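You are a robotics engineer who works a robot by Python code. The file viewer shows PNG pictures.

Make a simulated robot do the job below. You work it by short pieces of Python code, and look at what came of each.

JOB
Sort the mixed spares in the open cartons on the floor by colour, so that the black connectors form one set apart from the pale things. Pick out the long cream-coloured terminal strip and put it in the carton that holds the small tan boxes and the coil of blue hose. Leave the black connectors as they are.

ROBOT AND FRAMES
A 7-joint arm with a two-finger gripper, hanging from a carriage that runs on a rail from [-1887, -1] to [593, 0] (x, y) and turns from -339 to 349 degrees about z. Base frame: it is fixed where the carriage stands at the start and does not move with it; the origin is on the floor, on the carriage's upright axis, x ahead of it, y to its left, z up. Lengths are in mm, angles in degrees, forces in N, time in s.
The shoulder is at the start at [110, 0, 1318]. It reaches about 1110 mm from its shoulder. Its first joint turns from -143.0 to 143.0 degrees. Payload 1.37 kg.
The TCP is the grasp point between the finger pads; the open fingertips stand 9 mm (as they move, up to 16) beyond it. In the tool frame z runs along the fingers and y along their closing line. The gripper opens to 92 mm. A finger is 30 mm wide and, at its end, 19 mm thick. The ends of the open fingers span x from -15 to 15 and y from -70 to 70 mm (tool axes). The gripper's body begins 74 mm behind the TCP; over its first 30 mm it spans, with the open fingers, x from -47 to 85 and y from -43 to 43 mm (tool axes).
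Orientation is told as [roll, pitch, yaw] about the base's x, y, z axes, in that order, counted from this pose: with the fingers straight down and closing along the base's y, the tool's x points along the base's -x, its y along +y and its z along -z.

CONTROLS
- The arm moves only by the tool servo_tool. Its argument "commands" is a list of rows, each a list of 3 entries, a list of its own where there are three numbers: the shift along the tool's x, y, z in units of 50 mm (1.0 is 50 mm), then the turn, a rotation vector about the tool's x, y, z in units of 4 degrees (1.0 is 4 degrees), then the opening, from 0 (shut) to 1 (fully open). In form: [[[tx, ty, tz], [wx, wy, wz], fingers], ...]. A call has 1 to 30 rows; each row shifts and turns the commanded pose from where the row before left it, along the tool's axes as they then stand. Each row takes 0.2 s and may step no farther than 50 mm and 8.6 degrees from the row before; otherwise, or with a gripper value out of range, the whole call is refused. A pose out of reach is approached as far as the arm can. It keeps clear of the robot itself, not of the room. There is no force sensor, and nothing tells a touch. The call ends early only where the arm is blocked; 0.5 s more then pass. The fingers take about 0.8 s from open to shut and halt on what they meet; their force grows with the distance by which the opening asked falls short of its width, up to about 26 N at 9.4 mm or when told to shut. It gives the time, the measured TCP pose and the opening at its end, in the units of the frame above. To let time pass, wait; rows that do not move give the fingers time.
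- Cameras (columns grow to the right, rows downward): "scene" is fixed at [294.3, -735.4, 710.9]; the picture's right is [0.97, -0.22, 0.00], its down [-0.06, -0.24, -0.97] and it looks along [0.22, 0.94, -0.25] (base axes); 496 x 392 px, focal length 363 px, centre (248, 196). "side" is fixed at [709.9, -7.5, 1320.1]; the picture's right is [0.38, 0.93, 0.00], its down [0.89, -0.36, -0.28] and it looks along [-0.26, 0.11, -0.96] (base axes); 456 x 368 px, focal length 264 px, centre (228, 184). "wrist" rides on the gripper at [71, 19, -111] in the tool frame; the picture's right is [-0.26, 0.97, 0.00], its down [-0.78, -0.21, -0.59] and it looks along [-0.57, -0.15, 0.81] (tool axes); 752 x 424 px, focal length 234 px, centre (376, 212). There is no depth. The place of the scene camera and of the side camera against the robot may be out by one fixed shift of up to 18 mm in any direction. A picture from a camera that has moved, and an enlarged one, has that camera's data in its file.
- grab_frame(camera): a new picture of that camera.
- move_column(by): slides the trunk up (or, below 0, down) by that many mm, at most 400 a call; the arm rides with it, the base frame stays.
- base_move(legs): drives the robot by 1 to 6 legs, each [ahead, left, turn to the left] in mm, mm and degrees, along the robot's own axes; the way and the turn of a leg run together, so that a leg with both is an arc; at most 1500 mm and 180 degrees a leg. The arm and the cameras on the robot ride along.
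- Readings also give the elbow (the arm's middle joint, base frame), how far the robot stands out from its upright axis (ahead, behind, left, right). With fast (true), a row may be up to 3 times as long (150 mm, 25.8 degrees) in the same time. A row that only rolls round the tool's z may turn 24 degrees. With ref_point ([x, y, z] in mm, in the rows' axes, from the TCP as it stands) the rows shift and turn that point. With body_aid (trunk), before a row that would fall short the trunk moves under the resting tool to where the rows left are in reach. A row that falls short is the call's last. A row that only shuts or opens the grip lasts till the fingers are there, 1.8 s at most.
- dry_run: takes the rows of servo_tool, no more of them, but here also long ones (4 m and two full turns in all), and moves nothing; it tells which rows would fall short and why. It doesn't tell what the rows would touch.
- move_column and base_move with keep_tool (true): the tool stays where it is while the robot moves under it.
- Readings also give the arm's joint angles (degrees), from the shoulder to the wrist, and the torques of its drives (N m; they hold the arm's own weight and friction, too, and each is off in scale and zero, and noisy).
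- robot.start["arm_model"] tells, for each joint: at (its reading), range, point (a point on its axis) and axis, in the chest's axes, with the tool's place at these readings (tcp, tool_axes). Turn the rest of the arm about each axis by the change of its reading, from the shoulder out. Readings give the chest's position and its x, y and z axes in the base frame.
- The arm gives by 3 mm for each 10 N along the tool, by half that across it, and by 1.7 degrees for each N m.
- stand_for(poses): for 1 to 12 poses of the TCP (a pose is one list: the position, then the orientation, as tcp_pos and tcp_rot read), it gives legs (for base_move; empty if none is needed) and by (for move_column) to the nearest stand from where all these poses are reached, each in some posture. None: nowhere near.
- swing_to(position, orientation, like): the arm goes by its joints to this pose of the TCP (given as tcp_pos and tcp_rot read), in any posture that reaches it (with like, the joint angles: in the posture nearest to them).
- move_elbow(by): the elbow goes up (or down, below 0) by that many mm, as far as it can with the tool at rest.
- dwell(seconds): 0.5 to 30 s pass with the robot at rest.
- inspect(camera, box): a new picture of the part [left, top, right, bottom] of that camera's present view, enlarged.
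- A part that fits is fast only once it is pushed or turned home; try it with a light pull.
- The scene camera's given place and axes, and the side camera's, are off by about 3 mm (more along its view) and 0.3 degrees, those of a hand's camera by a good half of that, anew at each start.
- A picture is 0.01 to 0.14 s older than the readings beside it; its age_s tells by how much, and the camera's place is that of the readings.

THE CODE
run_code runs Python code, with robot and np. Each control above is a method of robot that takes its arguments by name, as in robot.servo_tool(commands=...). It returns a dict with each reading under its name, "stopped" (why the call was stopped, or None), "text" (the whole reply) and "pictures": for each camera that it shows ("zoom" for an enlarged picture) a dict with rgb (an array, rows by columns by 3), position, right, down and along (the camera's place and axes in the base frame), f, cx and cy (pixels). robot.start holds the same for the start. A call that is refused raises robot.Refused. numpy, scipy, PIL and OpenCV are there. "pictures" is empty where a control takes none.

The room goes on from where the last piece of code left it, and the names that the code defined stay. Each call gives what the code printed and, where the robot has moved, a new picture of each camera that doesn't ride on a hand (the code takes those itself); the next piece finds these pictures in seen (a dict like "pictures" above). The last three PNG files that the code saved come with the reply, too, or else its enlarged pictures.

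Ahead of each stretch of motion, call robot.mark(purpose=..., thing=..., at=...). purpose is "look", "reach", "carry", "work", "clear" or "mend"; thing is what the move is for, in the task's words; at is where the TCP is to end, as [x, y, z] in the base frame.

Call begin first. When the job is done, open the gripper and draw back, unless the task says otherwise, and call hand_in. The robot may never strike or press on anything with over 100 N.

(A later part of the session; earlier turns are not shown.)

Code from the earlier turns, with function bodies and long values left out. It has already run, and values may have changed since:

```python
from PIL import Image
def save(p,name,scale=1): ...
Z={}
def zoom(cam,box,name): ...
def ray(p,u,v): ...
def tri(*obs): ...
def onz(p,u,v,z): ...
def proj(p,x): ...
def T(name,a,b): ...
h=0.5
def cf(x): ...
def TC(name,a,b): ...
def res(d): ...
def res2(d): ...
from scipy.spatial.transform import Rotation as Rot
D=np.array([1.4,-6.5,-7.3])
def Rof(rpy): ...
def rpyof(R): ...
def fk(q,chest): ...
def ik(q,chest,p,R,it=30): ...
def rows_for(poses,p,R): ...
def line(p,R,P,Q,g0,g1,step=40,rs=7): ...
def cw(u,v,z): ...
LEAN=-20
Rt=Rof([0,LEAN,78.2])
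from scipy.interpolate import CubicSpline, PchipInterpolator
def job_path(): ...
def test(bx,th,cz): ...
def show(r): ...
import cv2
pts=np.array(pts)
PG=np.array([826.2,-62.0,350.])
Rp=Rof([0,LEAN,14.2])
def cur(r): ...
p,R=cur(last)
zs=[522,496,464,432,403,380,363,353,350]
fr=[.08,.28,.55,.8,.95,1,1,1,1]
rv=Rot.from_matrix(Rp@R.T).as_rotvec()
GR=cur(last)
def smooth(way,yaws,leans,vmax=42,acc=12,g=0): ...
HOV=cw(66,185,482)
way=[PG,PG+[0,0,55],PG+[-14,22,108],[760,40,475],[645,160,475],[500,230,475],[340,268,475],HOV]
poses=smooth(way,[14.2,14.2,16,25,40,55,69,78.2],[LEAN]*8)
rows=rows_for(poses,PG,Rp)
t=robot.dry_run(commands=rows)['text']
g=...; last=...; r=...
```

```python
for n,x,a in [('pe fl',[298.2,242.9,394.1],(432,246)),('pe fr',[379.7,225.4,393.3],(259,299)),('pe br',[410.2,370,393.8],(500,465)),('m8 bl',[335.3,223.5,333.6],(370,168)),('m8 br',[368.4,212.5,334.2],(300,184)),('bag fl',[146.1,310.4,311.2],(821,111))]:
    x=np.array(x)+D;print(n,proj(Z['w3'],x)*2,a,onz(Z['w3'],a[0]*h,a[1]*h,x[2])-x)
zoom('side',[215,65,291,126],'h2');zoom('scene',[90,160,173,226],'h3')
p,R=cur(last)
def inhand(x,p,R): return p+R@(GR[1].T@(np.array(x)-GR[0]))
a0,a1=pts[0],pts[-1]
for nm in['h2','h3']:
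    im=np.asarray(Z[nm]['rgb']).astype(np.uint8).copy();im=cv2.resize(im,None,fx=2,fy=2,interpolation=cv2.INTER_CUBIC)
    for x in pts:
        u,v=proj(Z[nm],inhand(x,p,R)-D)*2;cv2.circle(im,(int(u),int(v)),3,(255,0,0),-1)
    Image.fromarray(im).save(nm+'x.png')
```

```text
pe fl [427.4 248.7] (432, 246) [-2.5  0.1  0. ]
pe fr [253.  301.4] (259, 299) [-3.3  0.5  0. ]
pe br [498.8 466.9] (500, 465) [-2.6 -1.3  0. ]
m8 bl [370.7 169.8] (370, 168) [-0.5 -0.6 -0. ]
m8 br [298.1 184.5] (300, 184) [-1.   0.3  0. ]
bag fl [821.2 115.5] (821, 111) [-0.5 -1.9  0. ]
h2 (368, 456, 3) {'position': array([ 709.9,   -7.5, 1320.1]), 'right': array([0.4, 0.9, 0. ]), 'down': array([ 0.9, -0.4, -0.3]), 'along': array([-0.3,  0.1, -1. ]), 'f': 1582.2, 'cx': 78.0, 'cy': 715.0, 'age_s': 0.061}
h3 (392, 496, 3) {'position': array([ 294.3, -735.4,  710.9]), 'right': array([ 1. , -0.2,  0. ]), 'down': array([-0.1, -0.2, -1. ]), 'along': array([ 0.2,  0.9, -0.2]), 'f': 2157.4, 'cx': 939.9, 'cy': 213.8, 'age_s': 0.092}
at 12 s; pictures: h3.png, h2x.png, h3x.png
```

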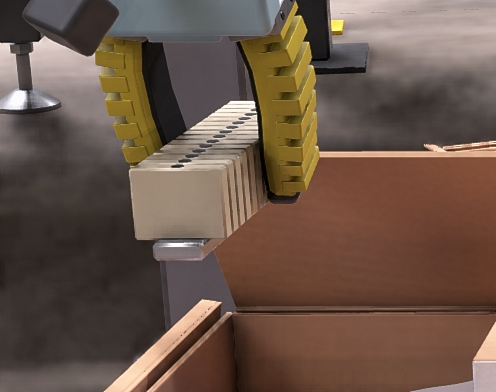

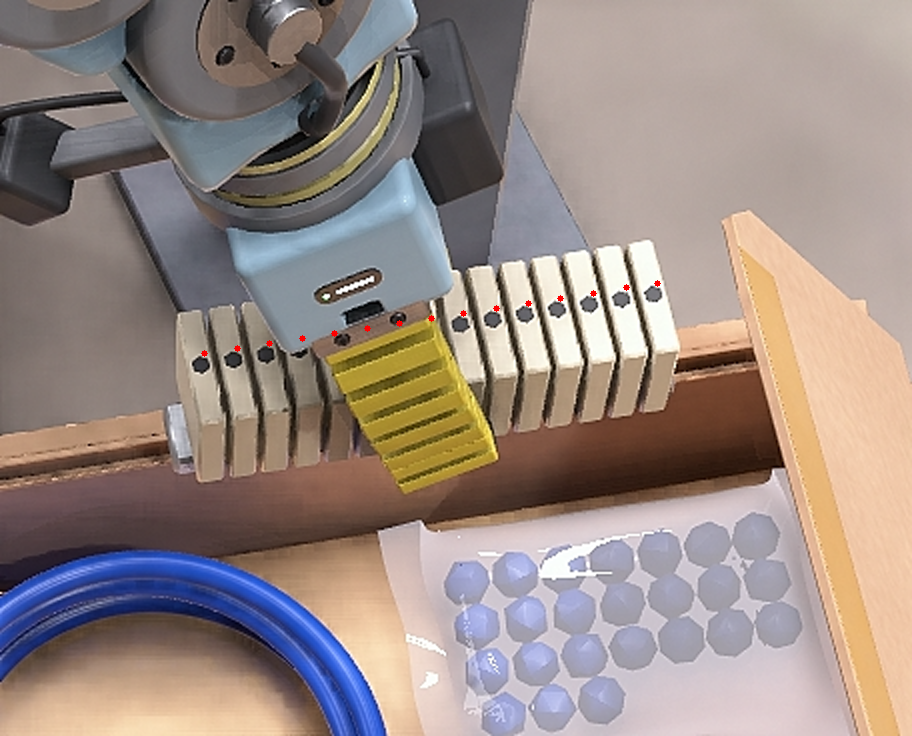

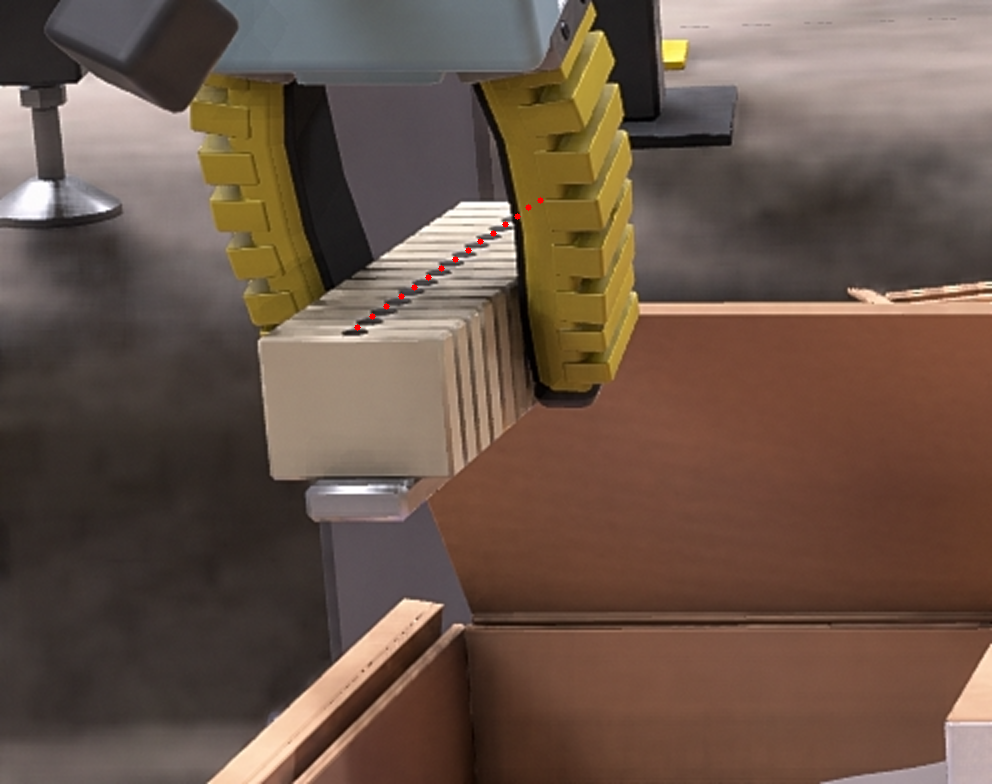

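```python
def totool(pic,p,R):
    q=dict(pic);q['position']=R.T@(np.array(pic['position'])+D-p)
    for k in['right','down','along']:q[k]=R.T@np.array(pic[k])
    return q
p,R=cur(last)
A=totool(Z['c3'],np.array(robot.start['tcp_pos']),Rof([0,0,0]));B=totool(Z['h2'],p,R)
bb,e=tri((A,702*h,133*h),(B,502*h,178*h));print('black box corner',bb,e)
# flap edge from the side picture at its known height
for z in(455,462):print(z,cf(onz(Z['h2'],722*h,220*h,z)),cf(onz(Z['b2'],622*h,632*h,z)))
print('scene',[cf(onz(Z['h3'],u*h,310*h,z)) for u in(700,) for z in(458,460,462)])
E=np.array([293,460.]);H=np.array([375,352.])
def dflap(x):
    c=cf(x-D)[1:];t=np.clip((c-E)@(H-E)/((H-E)@(H-E)),0,1);return np.linalg.norm(c-(E+t*(H-E)))
way=[HOV,cw(66,200,440),cw(66,236,392),cw(66,257,366),cw(66,259,350)]
for P,Q,_ in smooth(way,[78.2]*5,[LEAN]*5,vmax=28,acc=8):
    top=inhand(a1+(a1-a0)/140*6,P,Q);low=inhand(a0-(a1-a0)/140*10-[0,0,40],P,Q)
    bbs=min(dflap(P+Q@(bb+[0,0,-k])) for k in range(0,50,5))
    print(cf(P-D),'strip-flap %.0f'%dflap(top),'box-flap %.0f'%bbs,'near end',cf(low-D))
```

```text
black box corner [-44.1 -15.2 -86.3] [0.6, 0.6]
455 [ 16.1 296.7 455. ] [250.5 295.3 455. ]
462 [ 21.1 294.3 462. ] [253.6 292.9 462. ]
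scene [array([ 89.2, 309. , 458. ]), array([ 91.5, 300.3, 460. ]), array([ 93.7, 291.5, 462. ])]
[ 66.  186.6 475.3] strip-flap 42 box-flap 146 near end [ 65.5 108.3 450.9]
[ 66.  190.7 462.2] strip-flap 30 box-flap 134 near end [ 65.5 112.4 437.7]
[ 66.  198.5 443.1] strip-flap 17 box-flap 114 near end [ 65.5 120.2 418.6]
[ 66.  211.  422.5] strip-flap 17 box-flap 91 near end [ 65.5 132.7 398.1]
[ 66.  226.2 403.9] strip-flap 16 box-flap 68 near end [ 65.5 147.9 379.4]
[ 66.  241.9 385.6] strip-flap 15 box-flap 45 near end [ 65.5 163.6 361.2]
[ 66.  255.5 370.2] strip-flap 13 box-flap 26 near end [ 65.5 177.2 345.7]
[ 66.  258.6 356.9] strip-flap 19 box-flap 24 near end [ 65.5 180.3 332.4]
[ 66. 259. 350.] strip-flap 23 box-flap 25 near end [ 65.5 180.7 325.5]
at 12 s; pictures: none, as the robot has not moved
```

```python
PT=cw(66,259,341.5)
way=[HOV,cw(66,197,438),cw(66,232,387),cw(66,256,360),PT]
poses=smooth(way,[78.2]*5,[LEAN]*5,vmax=26,acc=7)
P,Q,_=poses[-1];poses=poses[:-1]+[(poses[-2][0]*.35+P*.65,Q,0),(P,Q,0)]
for P,Q,_ in poses:
    top=inhand(a1+(a1-a0)/140*6,P,Q);low=inhand(a0-(a1-a0)/140*10-[0,0,40],P,Q)
    print(cf(P-D),'strip-flap %.0f'%dflap(top),'near end',cf(low-D))
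rows=rows_for(poses,HOV,Rt)
t=robot.dry_run(commands=rows)['text'];print(t)
def dots(pic):
    g=cv2.cvtColor(np.asarray(pic['rgb']).astype(np.uint8),cv2.COLOR_RGB2GRAY).astype(float);o=[]
    for u0,v0,w in[(324,109,11),(337,136,9),(347,158,8),(356,176,7)]:
        a=g[v0-w+2:v0+w-1,u0-w:u0+w+1];m=np.clip(a.min()+40-a,0,None);yy,xx=np.mgrid[v0-w+2:v0+w-1,u0-w:u0+w+1]
        o.append((round((m*xx).sum()/m.sum(),1),round((m*yy).sum()/m.sum(),1)))
    return np.array(o).ravel()
if t.startswith('every row'):
    robot.mark(purpose='carry',thing='long cream-coloured terminal strip',at=[float(x) for x in PT])
    r=robot.servo_tool(commands=rows);show(r);print(PT,last['joint torques'],r['joint torques']);last=r
    g=robot.grab_frame(camera='wrist');Z['w4']=g['pictures']['wrist'];save(Z['w4'],'w4.png',2)
    print(dots(Z['w3']),dots(Z['w4']))
    zoom('side',[225,80,301,141],'i2');zoom('scene',[100,190,183,256],'i3');save(Z['i2'],'i2x.png',2);save(Z['i3'],'i3x.png',2)
    save(Z['w4'],'w4x.png',2)
```

```text
[ 66.  185.9 476. ] strip-flap 43 near end [ 65.5 107.6 451.5]
[ 66.  188.5 464.1] strip-flap 33 near end [ 65.5 110.1 439.7]
[ 66.  193.7 446.7] strip-flap 22 near end [ 65.5 115.4 422.2]
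[ 66.  202.8 426.1] strip-flap 21 near end [ 65.5 124.5 401.6]
[ 66.  215.6 407.5] strip-flap 22 near end [ 65.5 137.3 383. ]
[ 66.  229.7 389.9] strip-flap 22 near end [ 65.5 151.4 365.4]
[ 66.  245.6 374. ] strip-flap 19 near end [ 65.5 167.3 349.5]
[ 66.  256.2 359.4] strip-flap 19 near end [ 65.5 177.8 335. ]
[ 66.  258.6 347.6] strip-flap 24 near end [ 65.5 180.3 323.1]
[ 66.  258.9 343.6] strip-flap 27 near end [ 65.5 180.6 319.2]
[ 66.  259.  341.5] strip-flap 28 near end [ 65.5 180.7 317. ]
every row is in reach
{'stopped': None, 'time_s': 14.7, 'tcp_pos': [208.0, 360.0, 332.2], 'tcp_rot': [0.0, -20.0, 78.0], 'grip_width': 34.6, 'joint angles': [-80.6, -3.0, -12.4, 19.1, -36.1, -16.9, 27.6], 'elbow': [223.9, 74.4, 676.5], 'robot x, y, heading': [231.6, -0.1, 14.1], 'chest position': [227.4, 2.0, 1164.8]}
[208.3 358.4 334.2] [-0.12, 7.32, -1.82, 3.98, -0.49, 0.79, -0.27] [-0.34, 6.71, -3.27, 1.97, -0.43, 0.35, -0.28]
[323.6 109.4 336.8 136.5 347.  157.9 355.8 176. ] [323.6 109.4 336.9 136.5 346.9 158.  355.7 175.9]
i2 (368, 456, 3) {'position': array([ 709.9,   -7.5, 1320.1]), 'right': array([0.4, 0.9, 0. ]), 'down': array([ 0.9, -0.4, -0.3]), 'along': array([-0.3,  0.1, -1. ]), 'f': 1582.2, 'cx': 18.0, 'cy': 625.0, 'age_s': 0.107}
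i3 (392, 496, 3) {'position': array([ 294.3, -735.4,  710.9]), 'right': array([ 1. , -0.2,  0. ]), 'down': array([-0.1, -0.2, -1. ]), 'along': array([ 0.2,  0.9, -0.2]), 'f': 2157.4, 'cx': 880.5, 'cy': 35.6, 'age_s': 0.072}
at 15 s; pictures: scene, side, i2x.png, i3x.png, w4x.png
```

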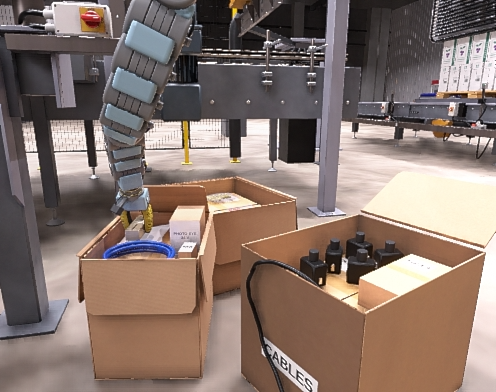

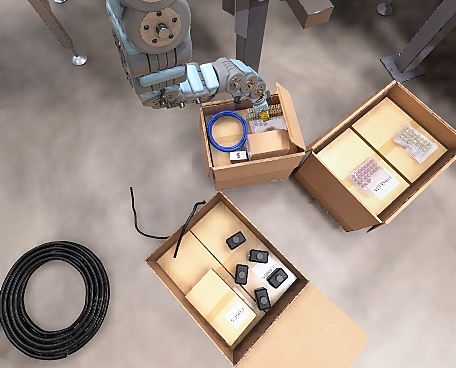

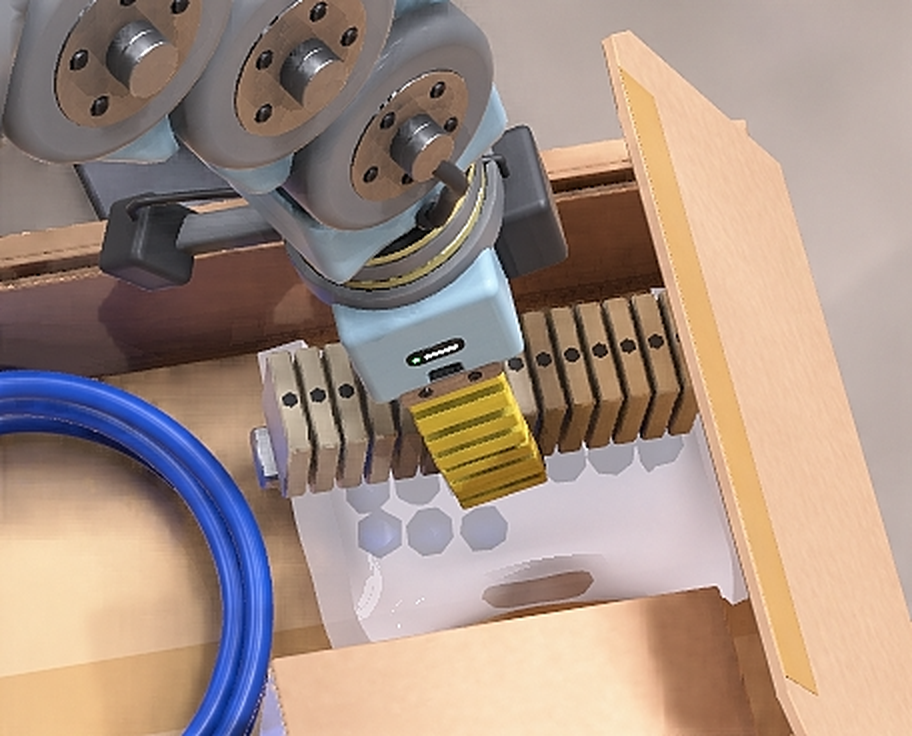

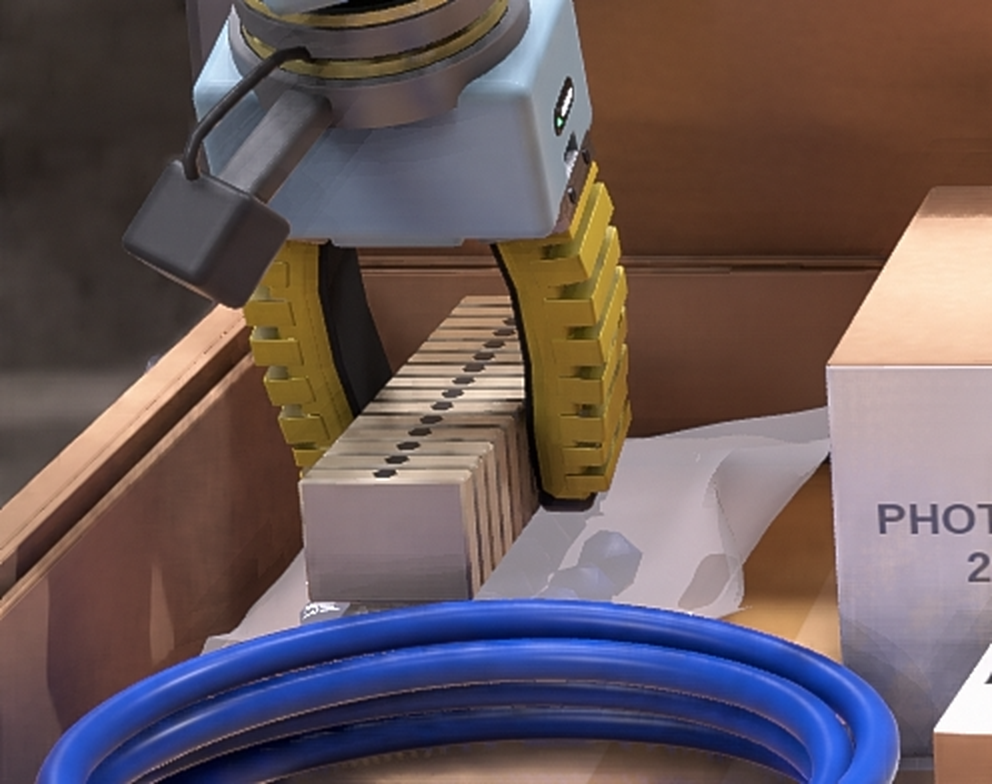

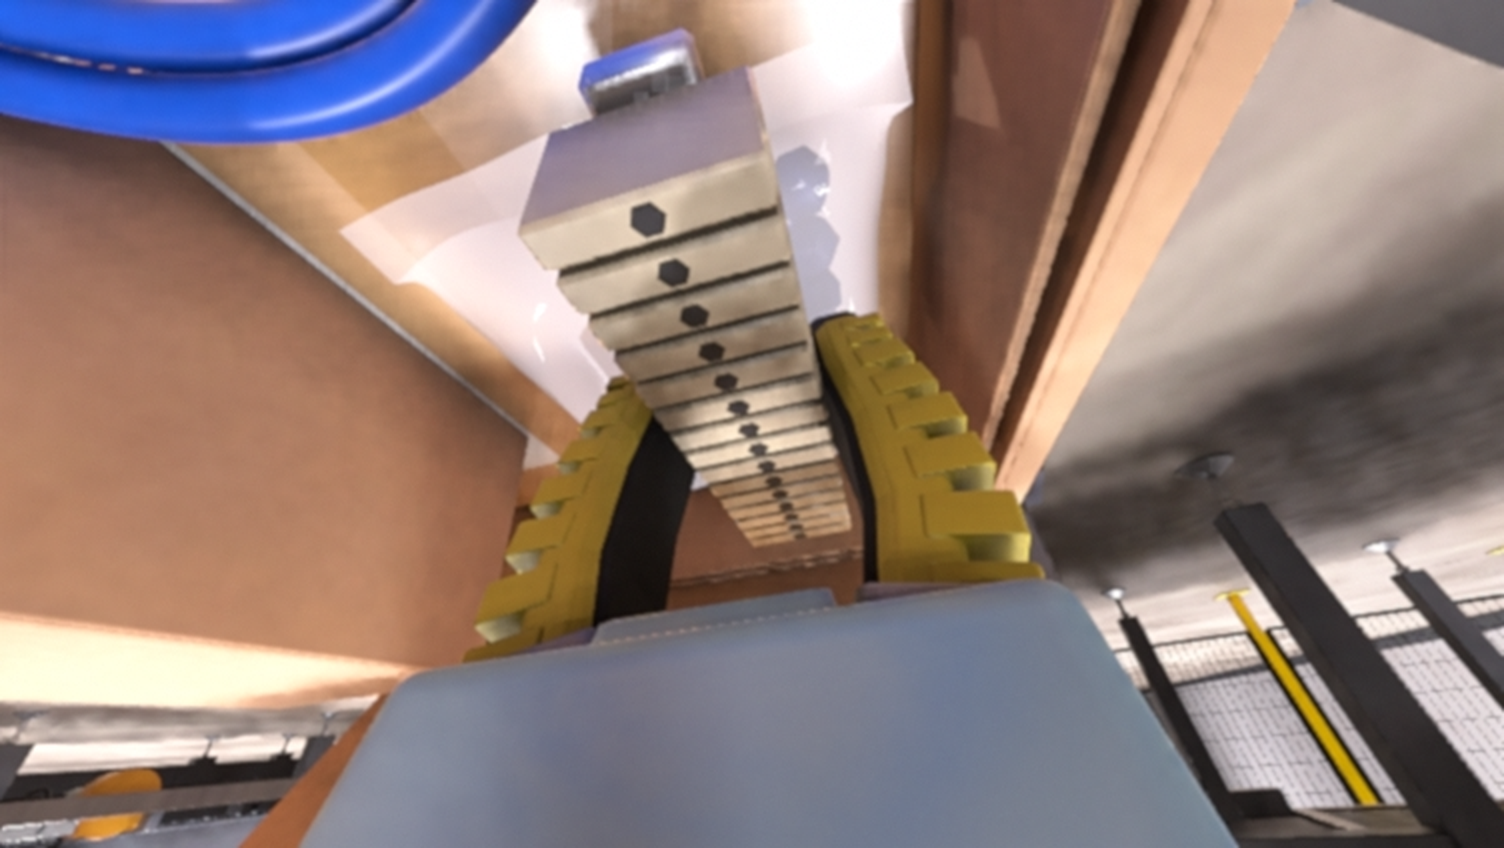

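```python
robot.mark(purpose='carry',thing='long cream-coloured terminal strip',at=[float(PT[0]),float(PT[1]),328.])
d0=dots(Z['w4']);z0=last['tcp_pos'][2];CMD=PT.copy()
rows=rows_for([(CMD-[0,0,4],Rt,0)],CMD,Rt);CMD=CMD-[0,0,4]
r=robot.servo_tool(commands=rows);show(r);print(CMD,r['joint torques']);last=r
g=robot.grab_frame(camera='wrist');Z['w5']=g['pictures']['wrist'];save(Z['w5'],'w5.png',2)
print(dots(Z['w5'])-d0)
zoom('scene',[100,190,183,256],'j3');save(Z['j3'],'j3x.png',2)
```

```text
{'stopped': None, 'time_s': 15.8, 'tcp_pos': [208.1, 360.2, 331.7], 'tcp_rot': [0.1, -20.2, 77.9], 'grip_width': 34.6, 'joint angles': [-80.5, -3.0, -12.4, 19.1, -36.1, -16.8, 27.7], 'elbow': [225.4, 79.4, 675.5], 'robot x, y, heading': [231.6, -0.1, 14.1], 'chest position': [227.3, 2.4, 1164.9]}
[208.3 358.4 330.2] [0.29, -4.0, -1.41, -9.1, -0.15, -3.08, -0.23]
[ 0.   0.1 -0.2  0.   0.  -0.1  0.1  0.4]
j3 (392, 496, 3) {'position': array([ 294.3, -735.4,  710.9]), 'right': array([ 1. , -0.2,  0. ]), 'down': array([-0.1, -0.2, -1. ]), 'along': array([ 0.2,  0.9, -0.2]), 'f': 2157.4, 'cx': 880.5, 'cy': 35.6, 'age_s': 0.064}
at 16 s; pictures: scene, side, w5.png, j3.png, j3x.png
```

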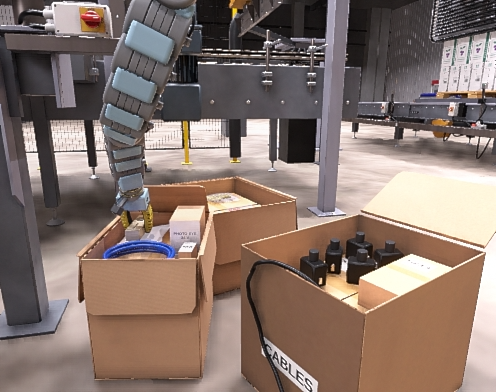

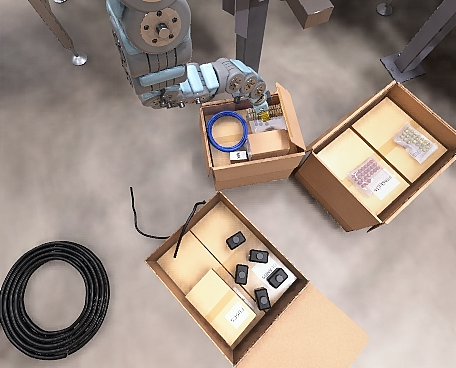

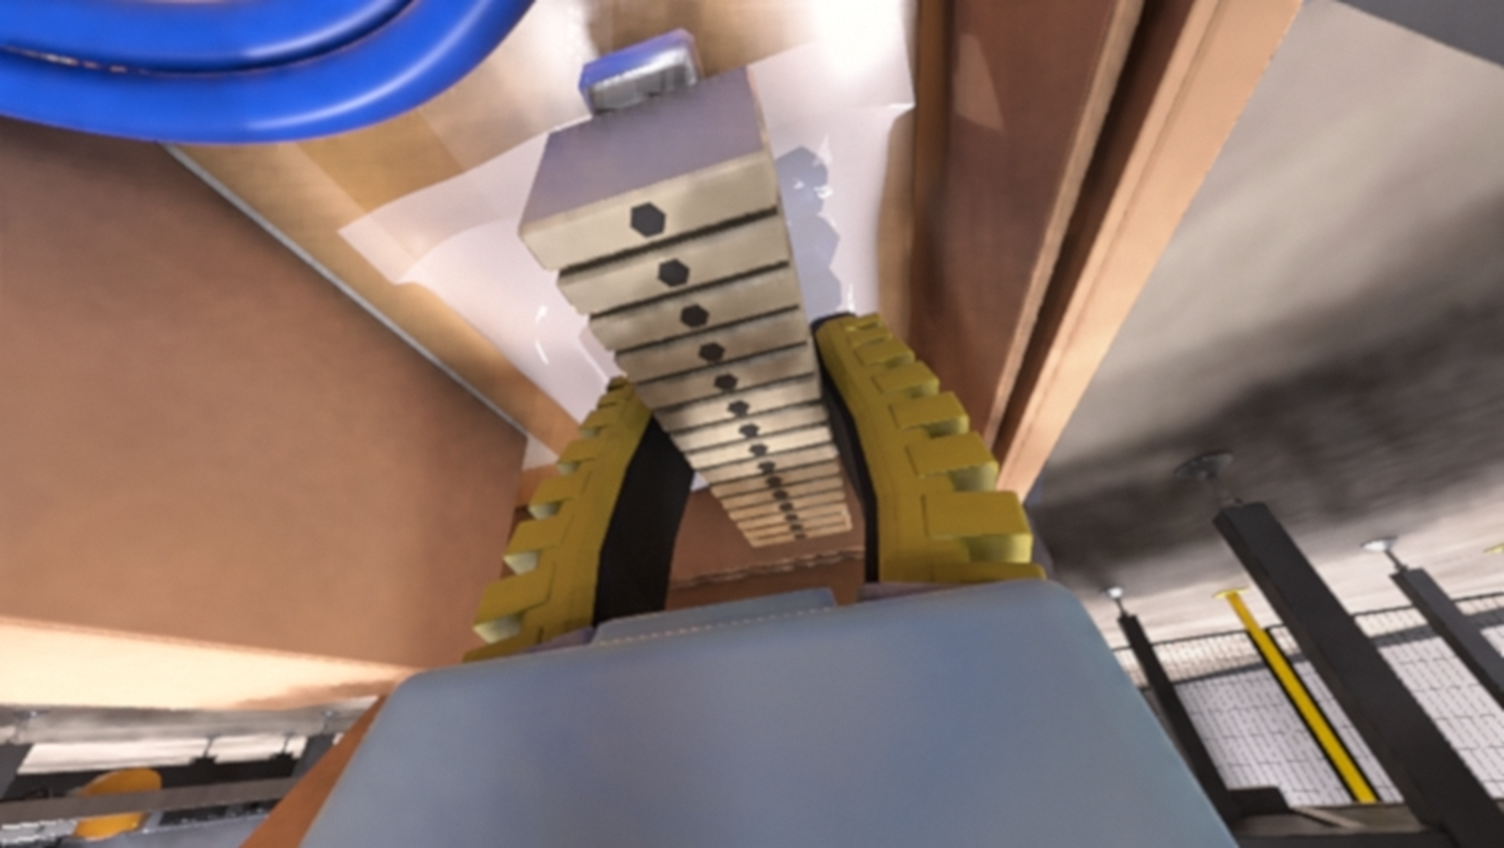

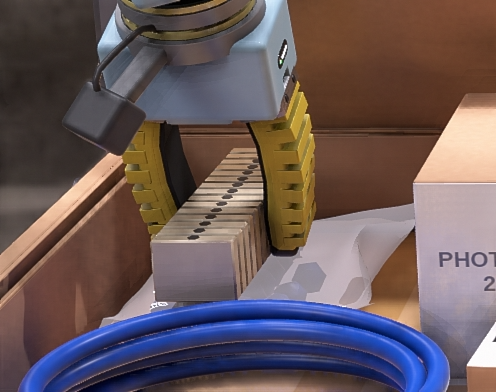

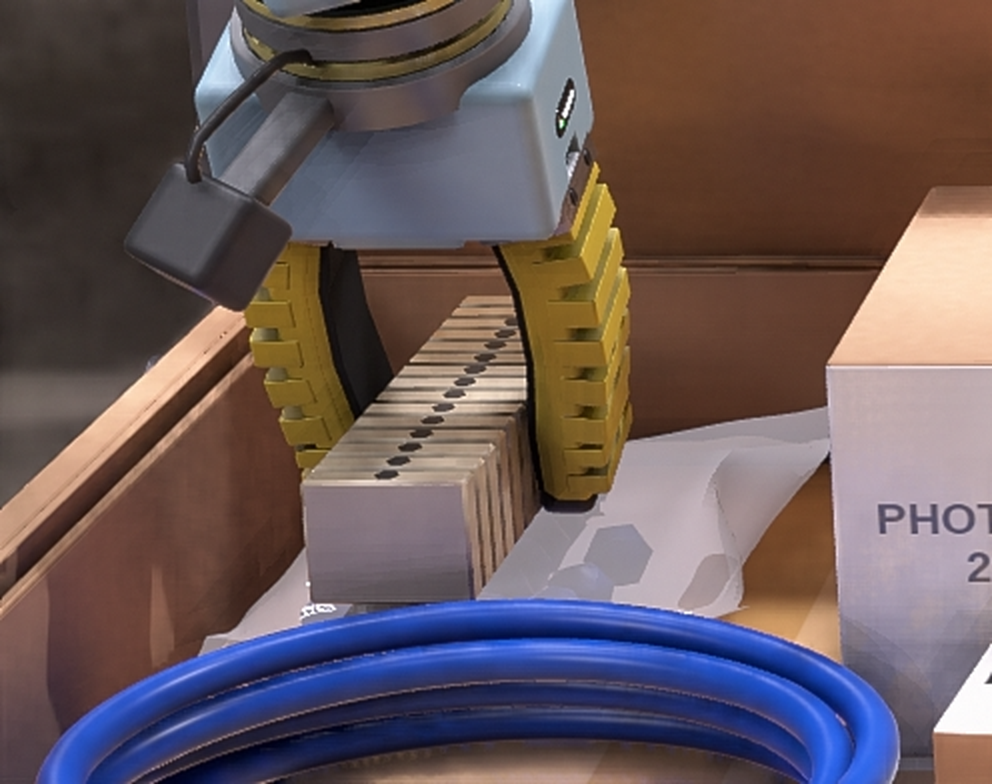

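```python
END=cw(70,165,515)
P1=CMD+[0,0,3]
poses=[(P1,Rt,0.3),(P1,Rt,0.64)]
way=[P1,P1-Rt[:,2]*55,cw(68,200,455),END]
poses+=smooth(way,[78.2]*4,[LEAN]*4,vmax=40,acc=11,g=lambda f: 0.64+0.36*float(np.clip((f-0.35)/0.5,0,1)))
rows=rows_for(poses,CMD,Rt)
rows[1][0]=[0,0,0];rows[1][1]=[0,0,0]
t=robot.dry_run(commands=rows)['text'];print(t)
robot.mark(purpose='clear',thing='long cream-coloured terminal strip',at=[float(x) for x in END])
r=robot.servo_tool(commands=rows[:2]);show(r)
if r['grip_width']>52 and not r['stopped']:
    r=robot.servo_tool(commands=rows[2:]);show(r)
last=r
g=robot.grab_frame(camera='wrist');Z['w6']=g['pictures']['wrist']
zoom('side',[196,85,306,174],'k2');zoom('scene',[70,170,230,296],'k3');save(Z['k2'],'k2x.png',2);save(Z['k3'],'k3x.png',2);save(Z['w6'],'w6.png',2)
```

```text
every row is in reach
{'stopped': None, 'time_s': 17.0, 'tcp_pos': [208.6, 359.5, 331.7], 'tcp_rot': [0.1, -20.1, 78.0], 'grip_width': 59.2, 'joint angles': [-80.4, -3.0, -12.3, 19.1, -36.0, -16.7, 27.5], 'elbow': [223.1, 77.7, 673.5], 'robot x, y, heading': [231.6, -0.1, 14.1], 'chest position': [227.5, 2.1, 1164.5]}
{'stopped': None, 'time_s': 19.1, 'tcp_pos': [192.0, 264.7, 505.9], 'tcp_rot': [-0.1, -20.0, 78.4], 'grip_width': 91.1, 'joint angles': [-118.8, -8.1, -27.9, 33.5, -55.9, -24.9, 20.3], 'elbow': [200.5, -43.7, 770.6], 'robot x, y, heading': [231.6, -0.1, 14.1], 'chest position': [228.0, -0.1, 1163.1]}
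k2 (368, 456, 3) {'position': array([ 709.9,   -7.5, 1320.1]), 'right': array([0.4, 0.9, 0. ]), 'down': array([ 0.9, -0.4, -0.3]), 'along': array([-0.3,  0.1, -1. ]), 'f': 1090.4, 'cx': 132.9, 'cy': 409.3, 'age_s': 0.053}
k3 (392, 496, 3) {'position': array([ 294.3, -735.4,  710.9]), 'right': array([ 1. , -0.2,  0. ]), 'down': array([-0.1, -0.2, -1. ]), 'along': array([ 0.2,  0.9, -0.2]), 'f': 1126.0, 'cx': 551.8, 'cy': 81.3, 'age_s': 0.085}
at 19 s; pictures: scene, side, k2x.png, k3x.png, w6.png
```

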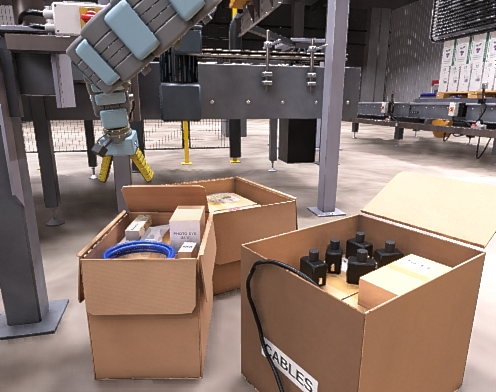

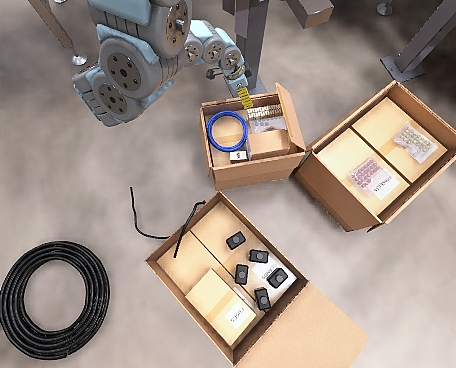

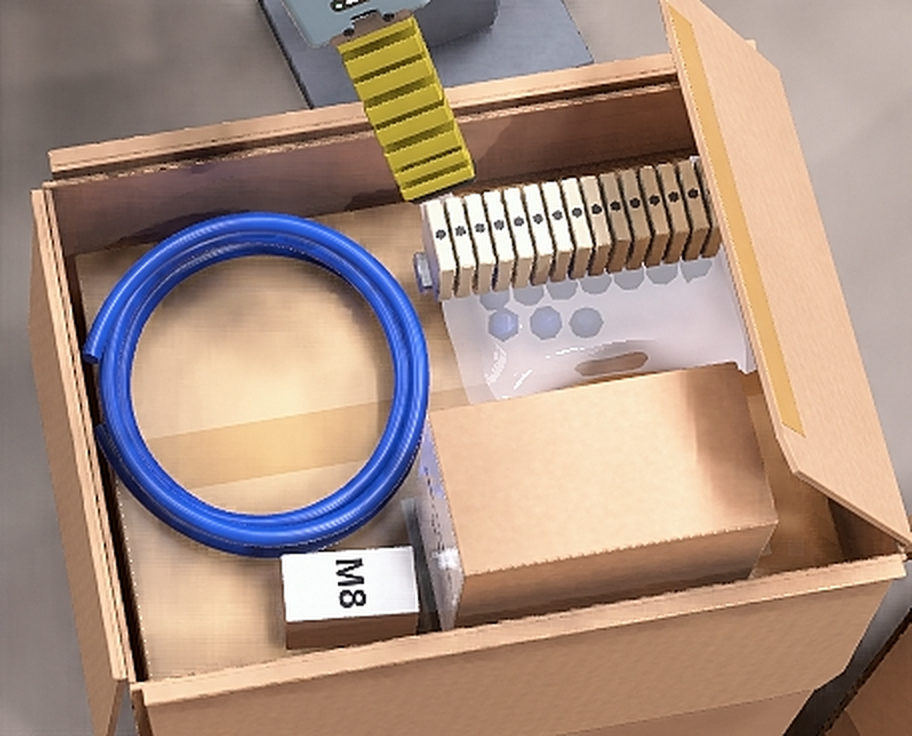

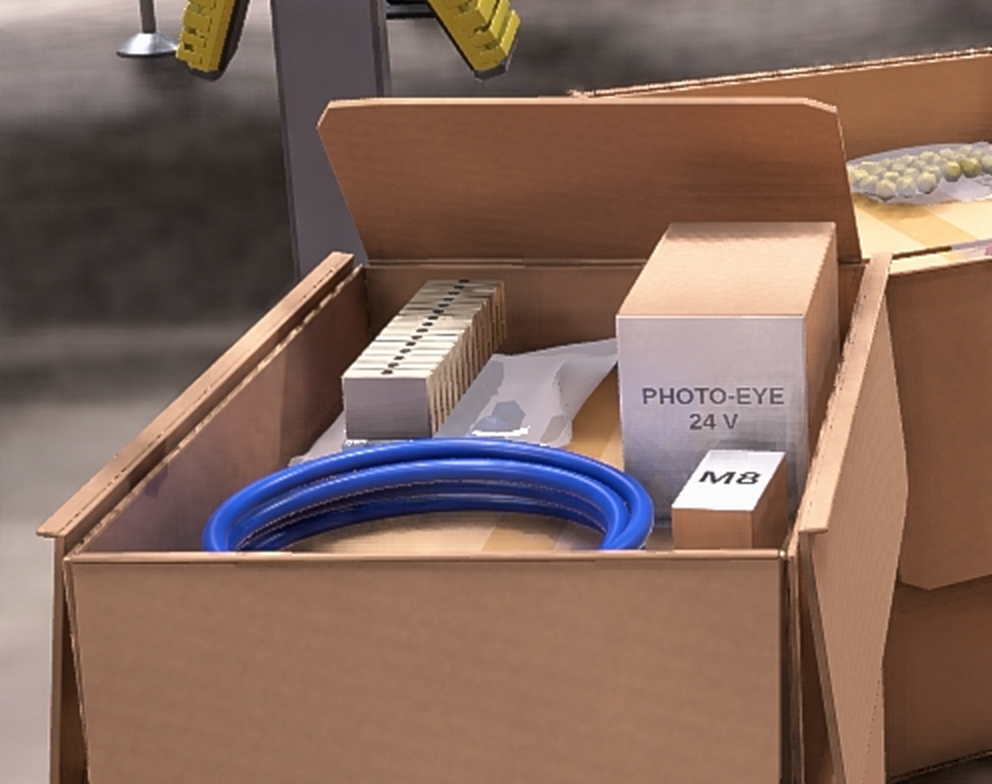

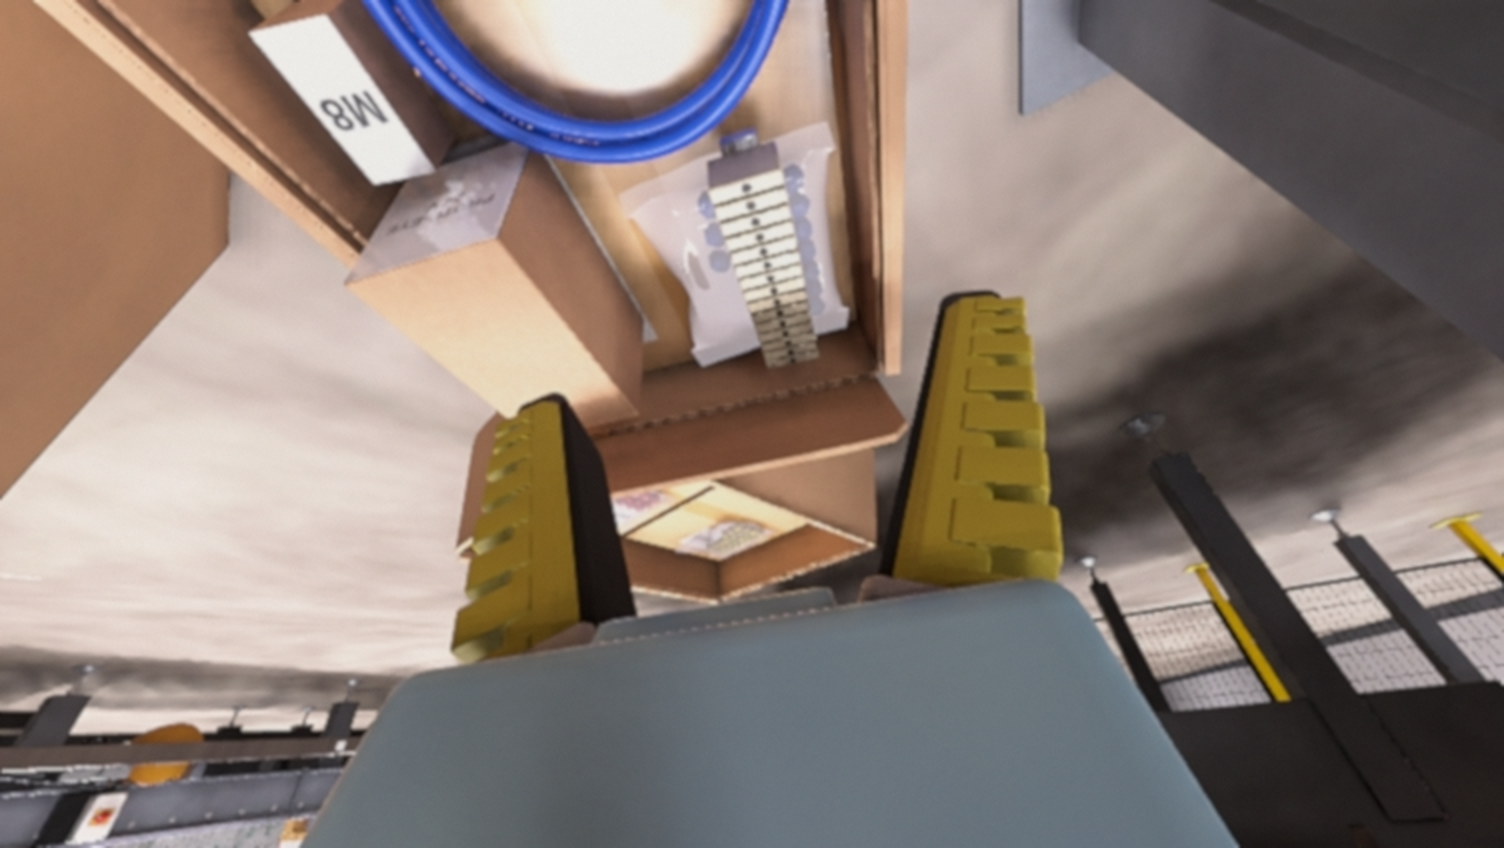

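```python
zoom('side',[225,80,301,141],'m0')
r=robot.dwell(seconds=3);show(r)
zoom('side',[225,80,301,141],'m1');zoom('side',[170,230,300,350],'m2');zoom('scene',[100,190,183,256],'m3')
def gray(p): return cv2.cvtColor(np.asarray(p['rgb']).astype(np.uint8),cv2.COLOR_RGB2GRAY).astype(np.float32)
print('strip shift px',cv2.phaseCorrelate(gray(Z['m0'])[140:250,140:330],gray(Z['m1'])[140:250,140:330]))
print('connector shift px',cv2.phaseCorrelate(gray(Z['a1'])[0:200,220:420],gray(Z['m2'])[0:200,220:420]))
Image.fromarray(np.hstack([Z['m0']['rgb'],Z['m1']['rgb']]).astype(np.uint8)).resize((1368,552)).save('cmp1.png')
Image.fromarray(np.hstack([Z['a1']['rgb'],Z['m2']['rgb']]).astype(np.uint8)).resize((1368,552)).save('cmp2.png')
save(Z['m3'],'m3x.png',2)
```

```text
m0 (368, 456, 3) {'position': array([ 709.9,   -7.5, 1320.1]), 'right': array([0.4, 0.9, 0. ]), 'down': array([ 0.9, -0.4, -0.3]), 'along': array([-0.3,  0.1, -1. ]), 'f': 1582.2, 'cx': 18.0, 'cy': 625.0, 'age_s': 0.053}
{'stopped': None, 'time_s': 22.1, 'tcp_pos': [192.0, 264.7, 505.9], 'tcp_rot': [-0.2, -20.0, 78.4], 'grip_width': 91.1, 'joint angles': [-118.8, -8.1, -27.8, 33.4, -56.0, -24.9, 20.4], 'elbow': [199.1, -42.3, 774.2], 'robot x, y, heading': [231.6, -0.1, 14.1], 'chest position': [228.1, -0.1, 1163.2]}
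m1 (368, 456, 3) {'position': array([ 709.9,   -7.5, 1320.1]), 'right': array([0.4, 0.9, 0. ]), 'down': array([ 0.9, -0.4, -0.3]), 'along': array([-0.3,  0.1, -1. ]), 'f': 1582.2, 'cx': 18.0, 'cy': 625.0, 'age_s': 0.05}
m2 (368, 456, 3) {'position': array([ 709.9,   -7.5, 1320.1]), 'right': array([0.4, 0.9, 0. ]), 'down': array([ 0.9, -0.4, -0.3]), 'along': array([-0.3,  0.1, -1. ]), 'f': 808.7, 'cx': 206.5, 'cy': -141.1, 'age_s': 0.05}
m3 (392, 496, 3) {'position': array([ 294.3, -735.4,  710.9]), 'right': array([ 1. , -0.2,  0. ]), 'down': array([-0.1, -0.2, -1. ]), 'along': array([ 0.2,  0.9, -0.2]), 'f': 2157.4, 'cx': 880.5, 'cy': 35.6, 'age_s': 0.081}
strip shift px ((0.005681047345603929, -0.023966577730021754), 0.9944048678916362)
connector shift px ((0.02880674233517766, 0.03686032801483918), 0.9874899583816529)
at 22 s; pictures: scene, side, cmp1.png, cmp2.png, m3x.png
```

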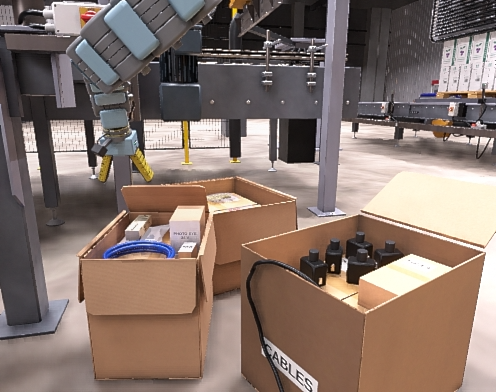

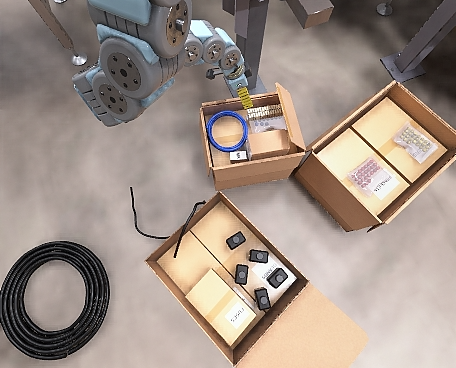

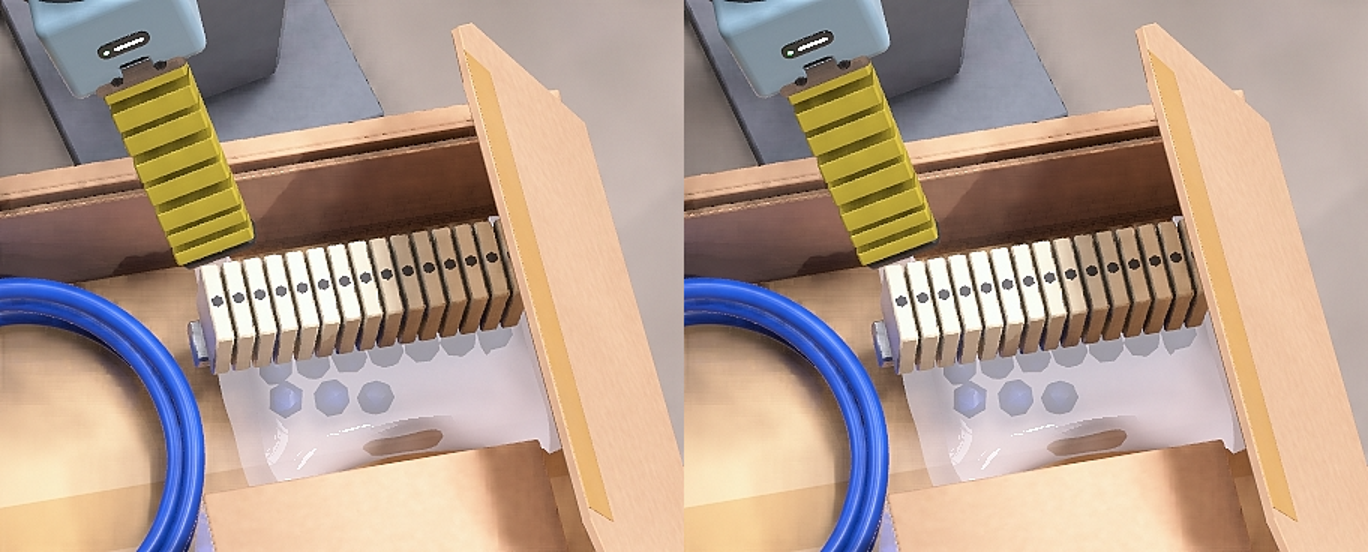

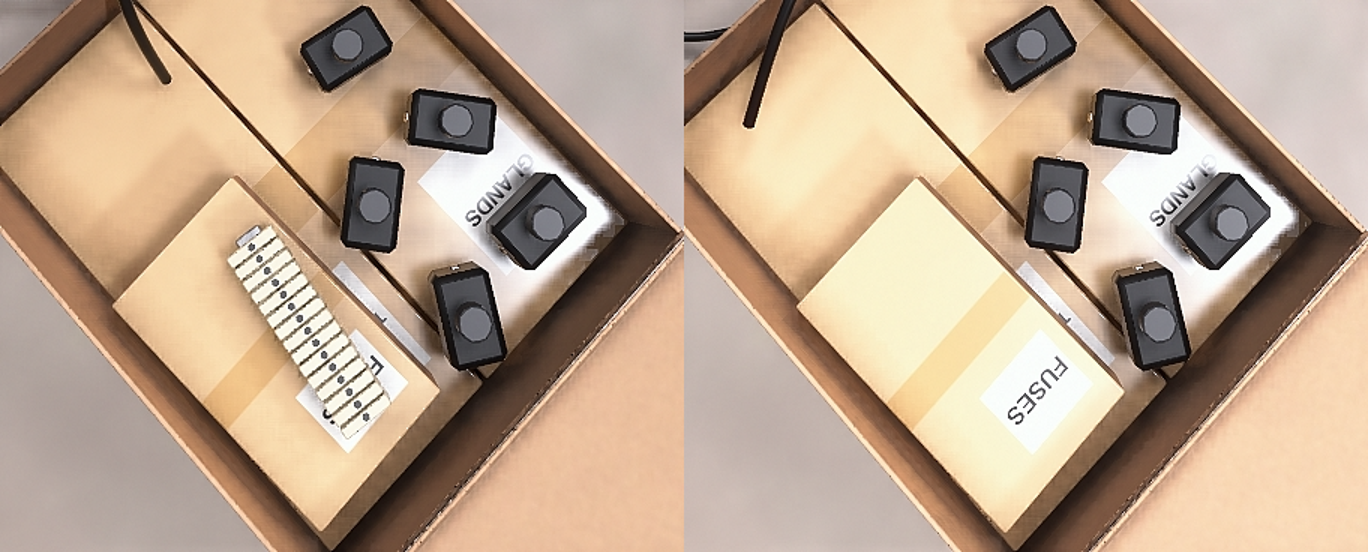

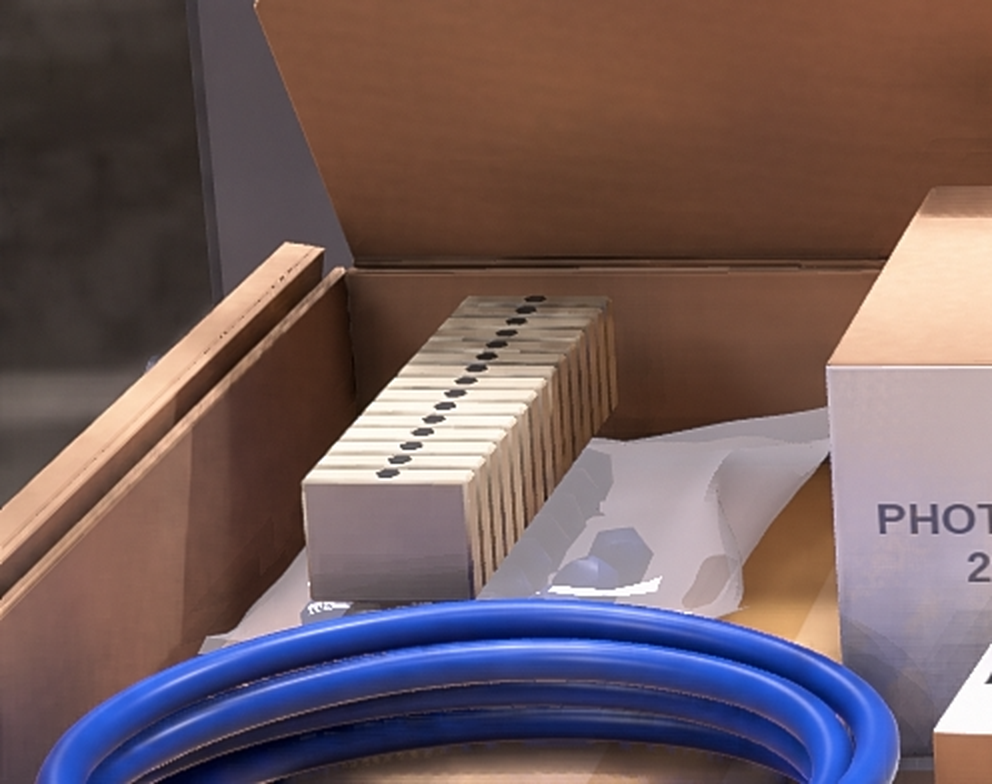

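Request:
hand_in()

```text
Handed in.
```

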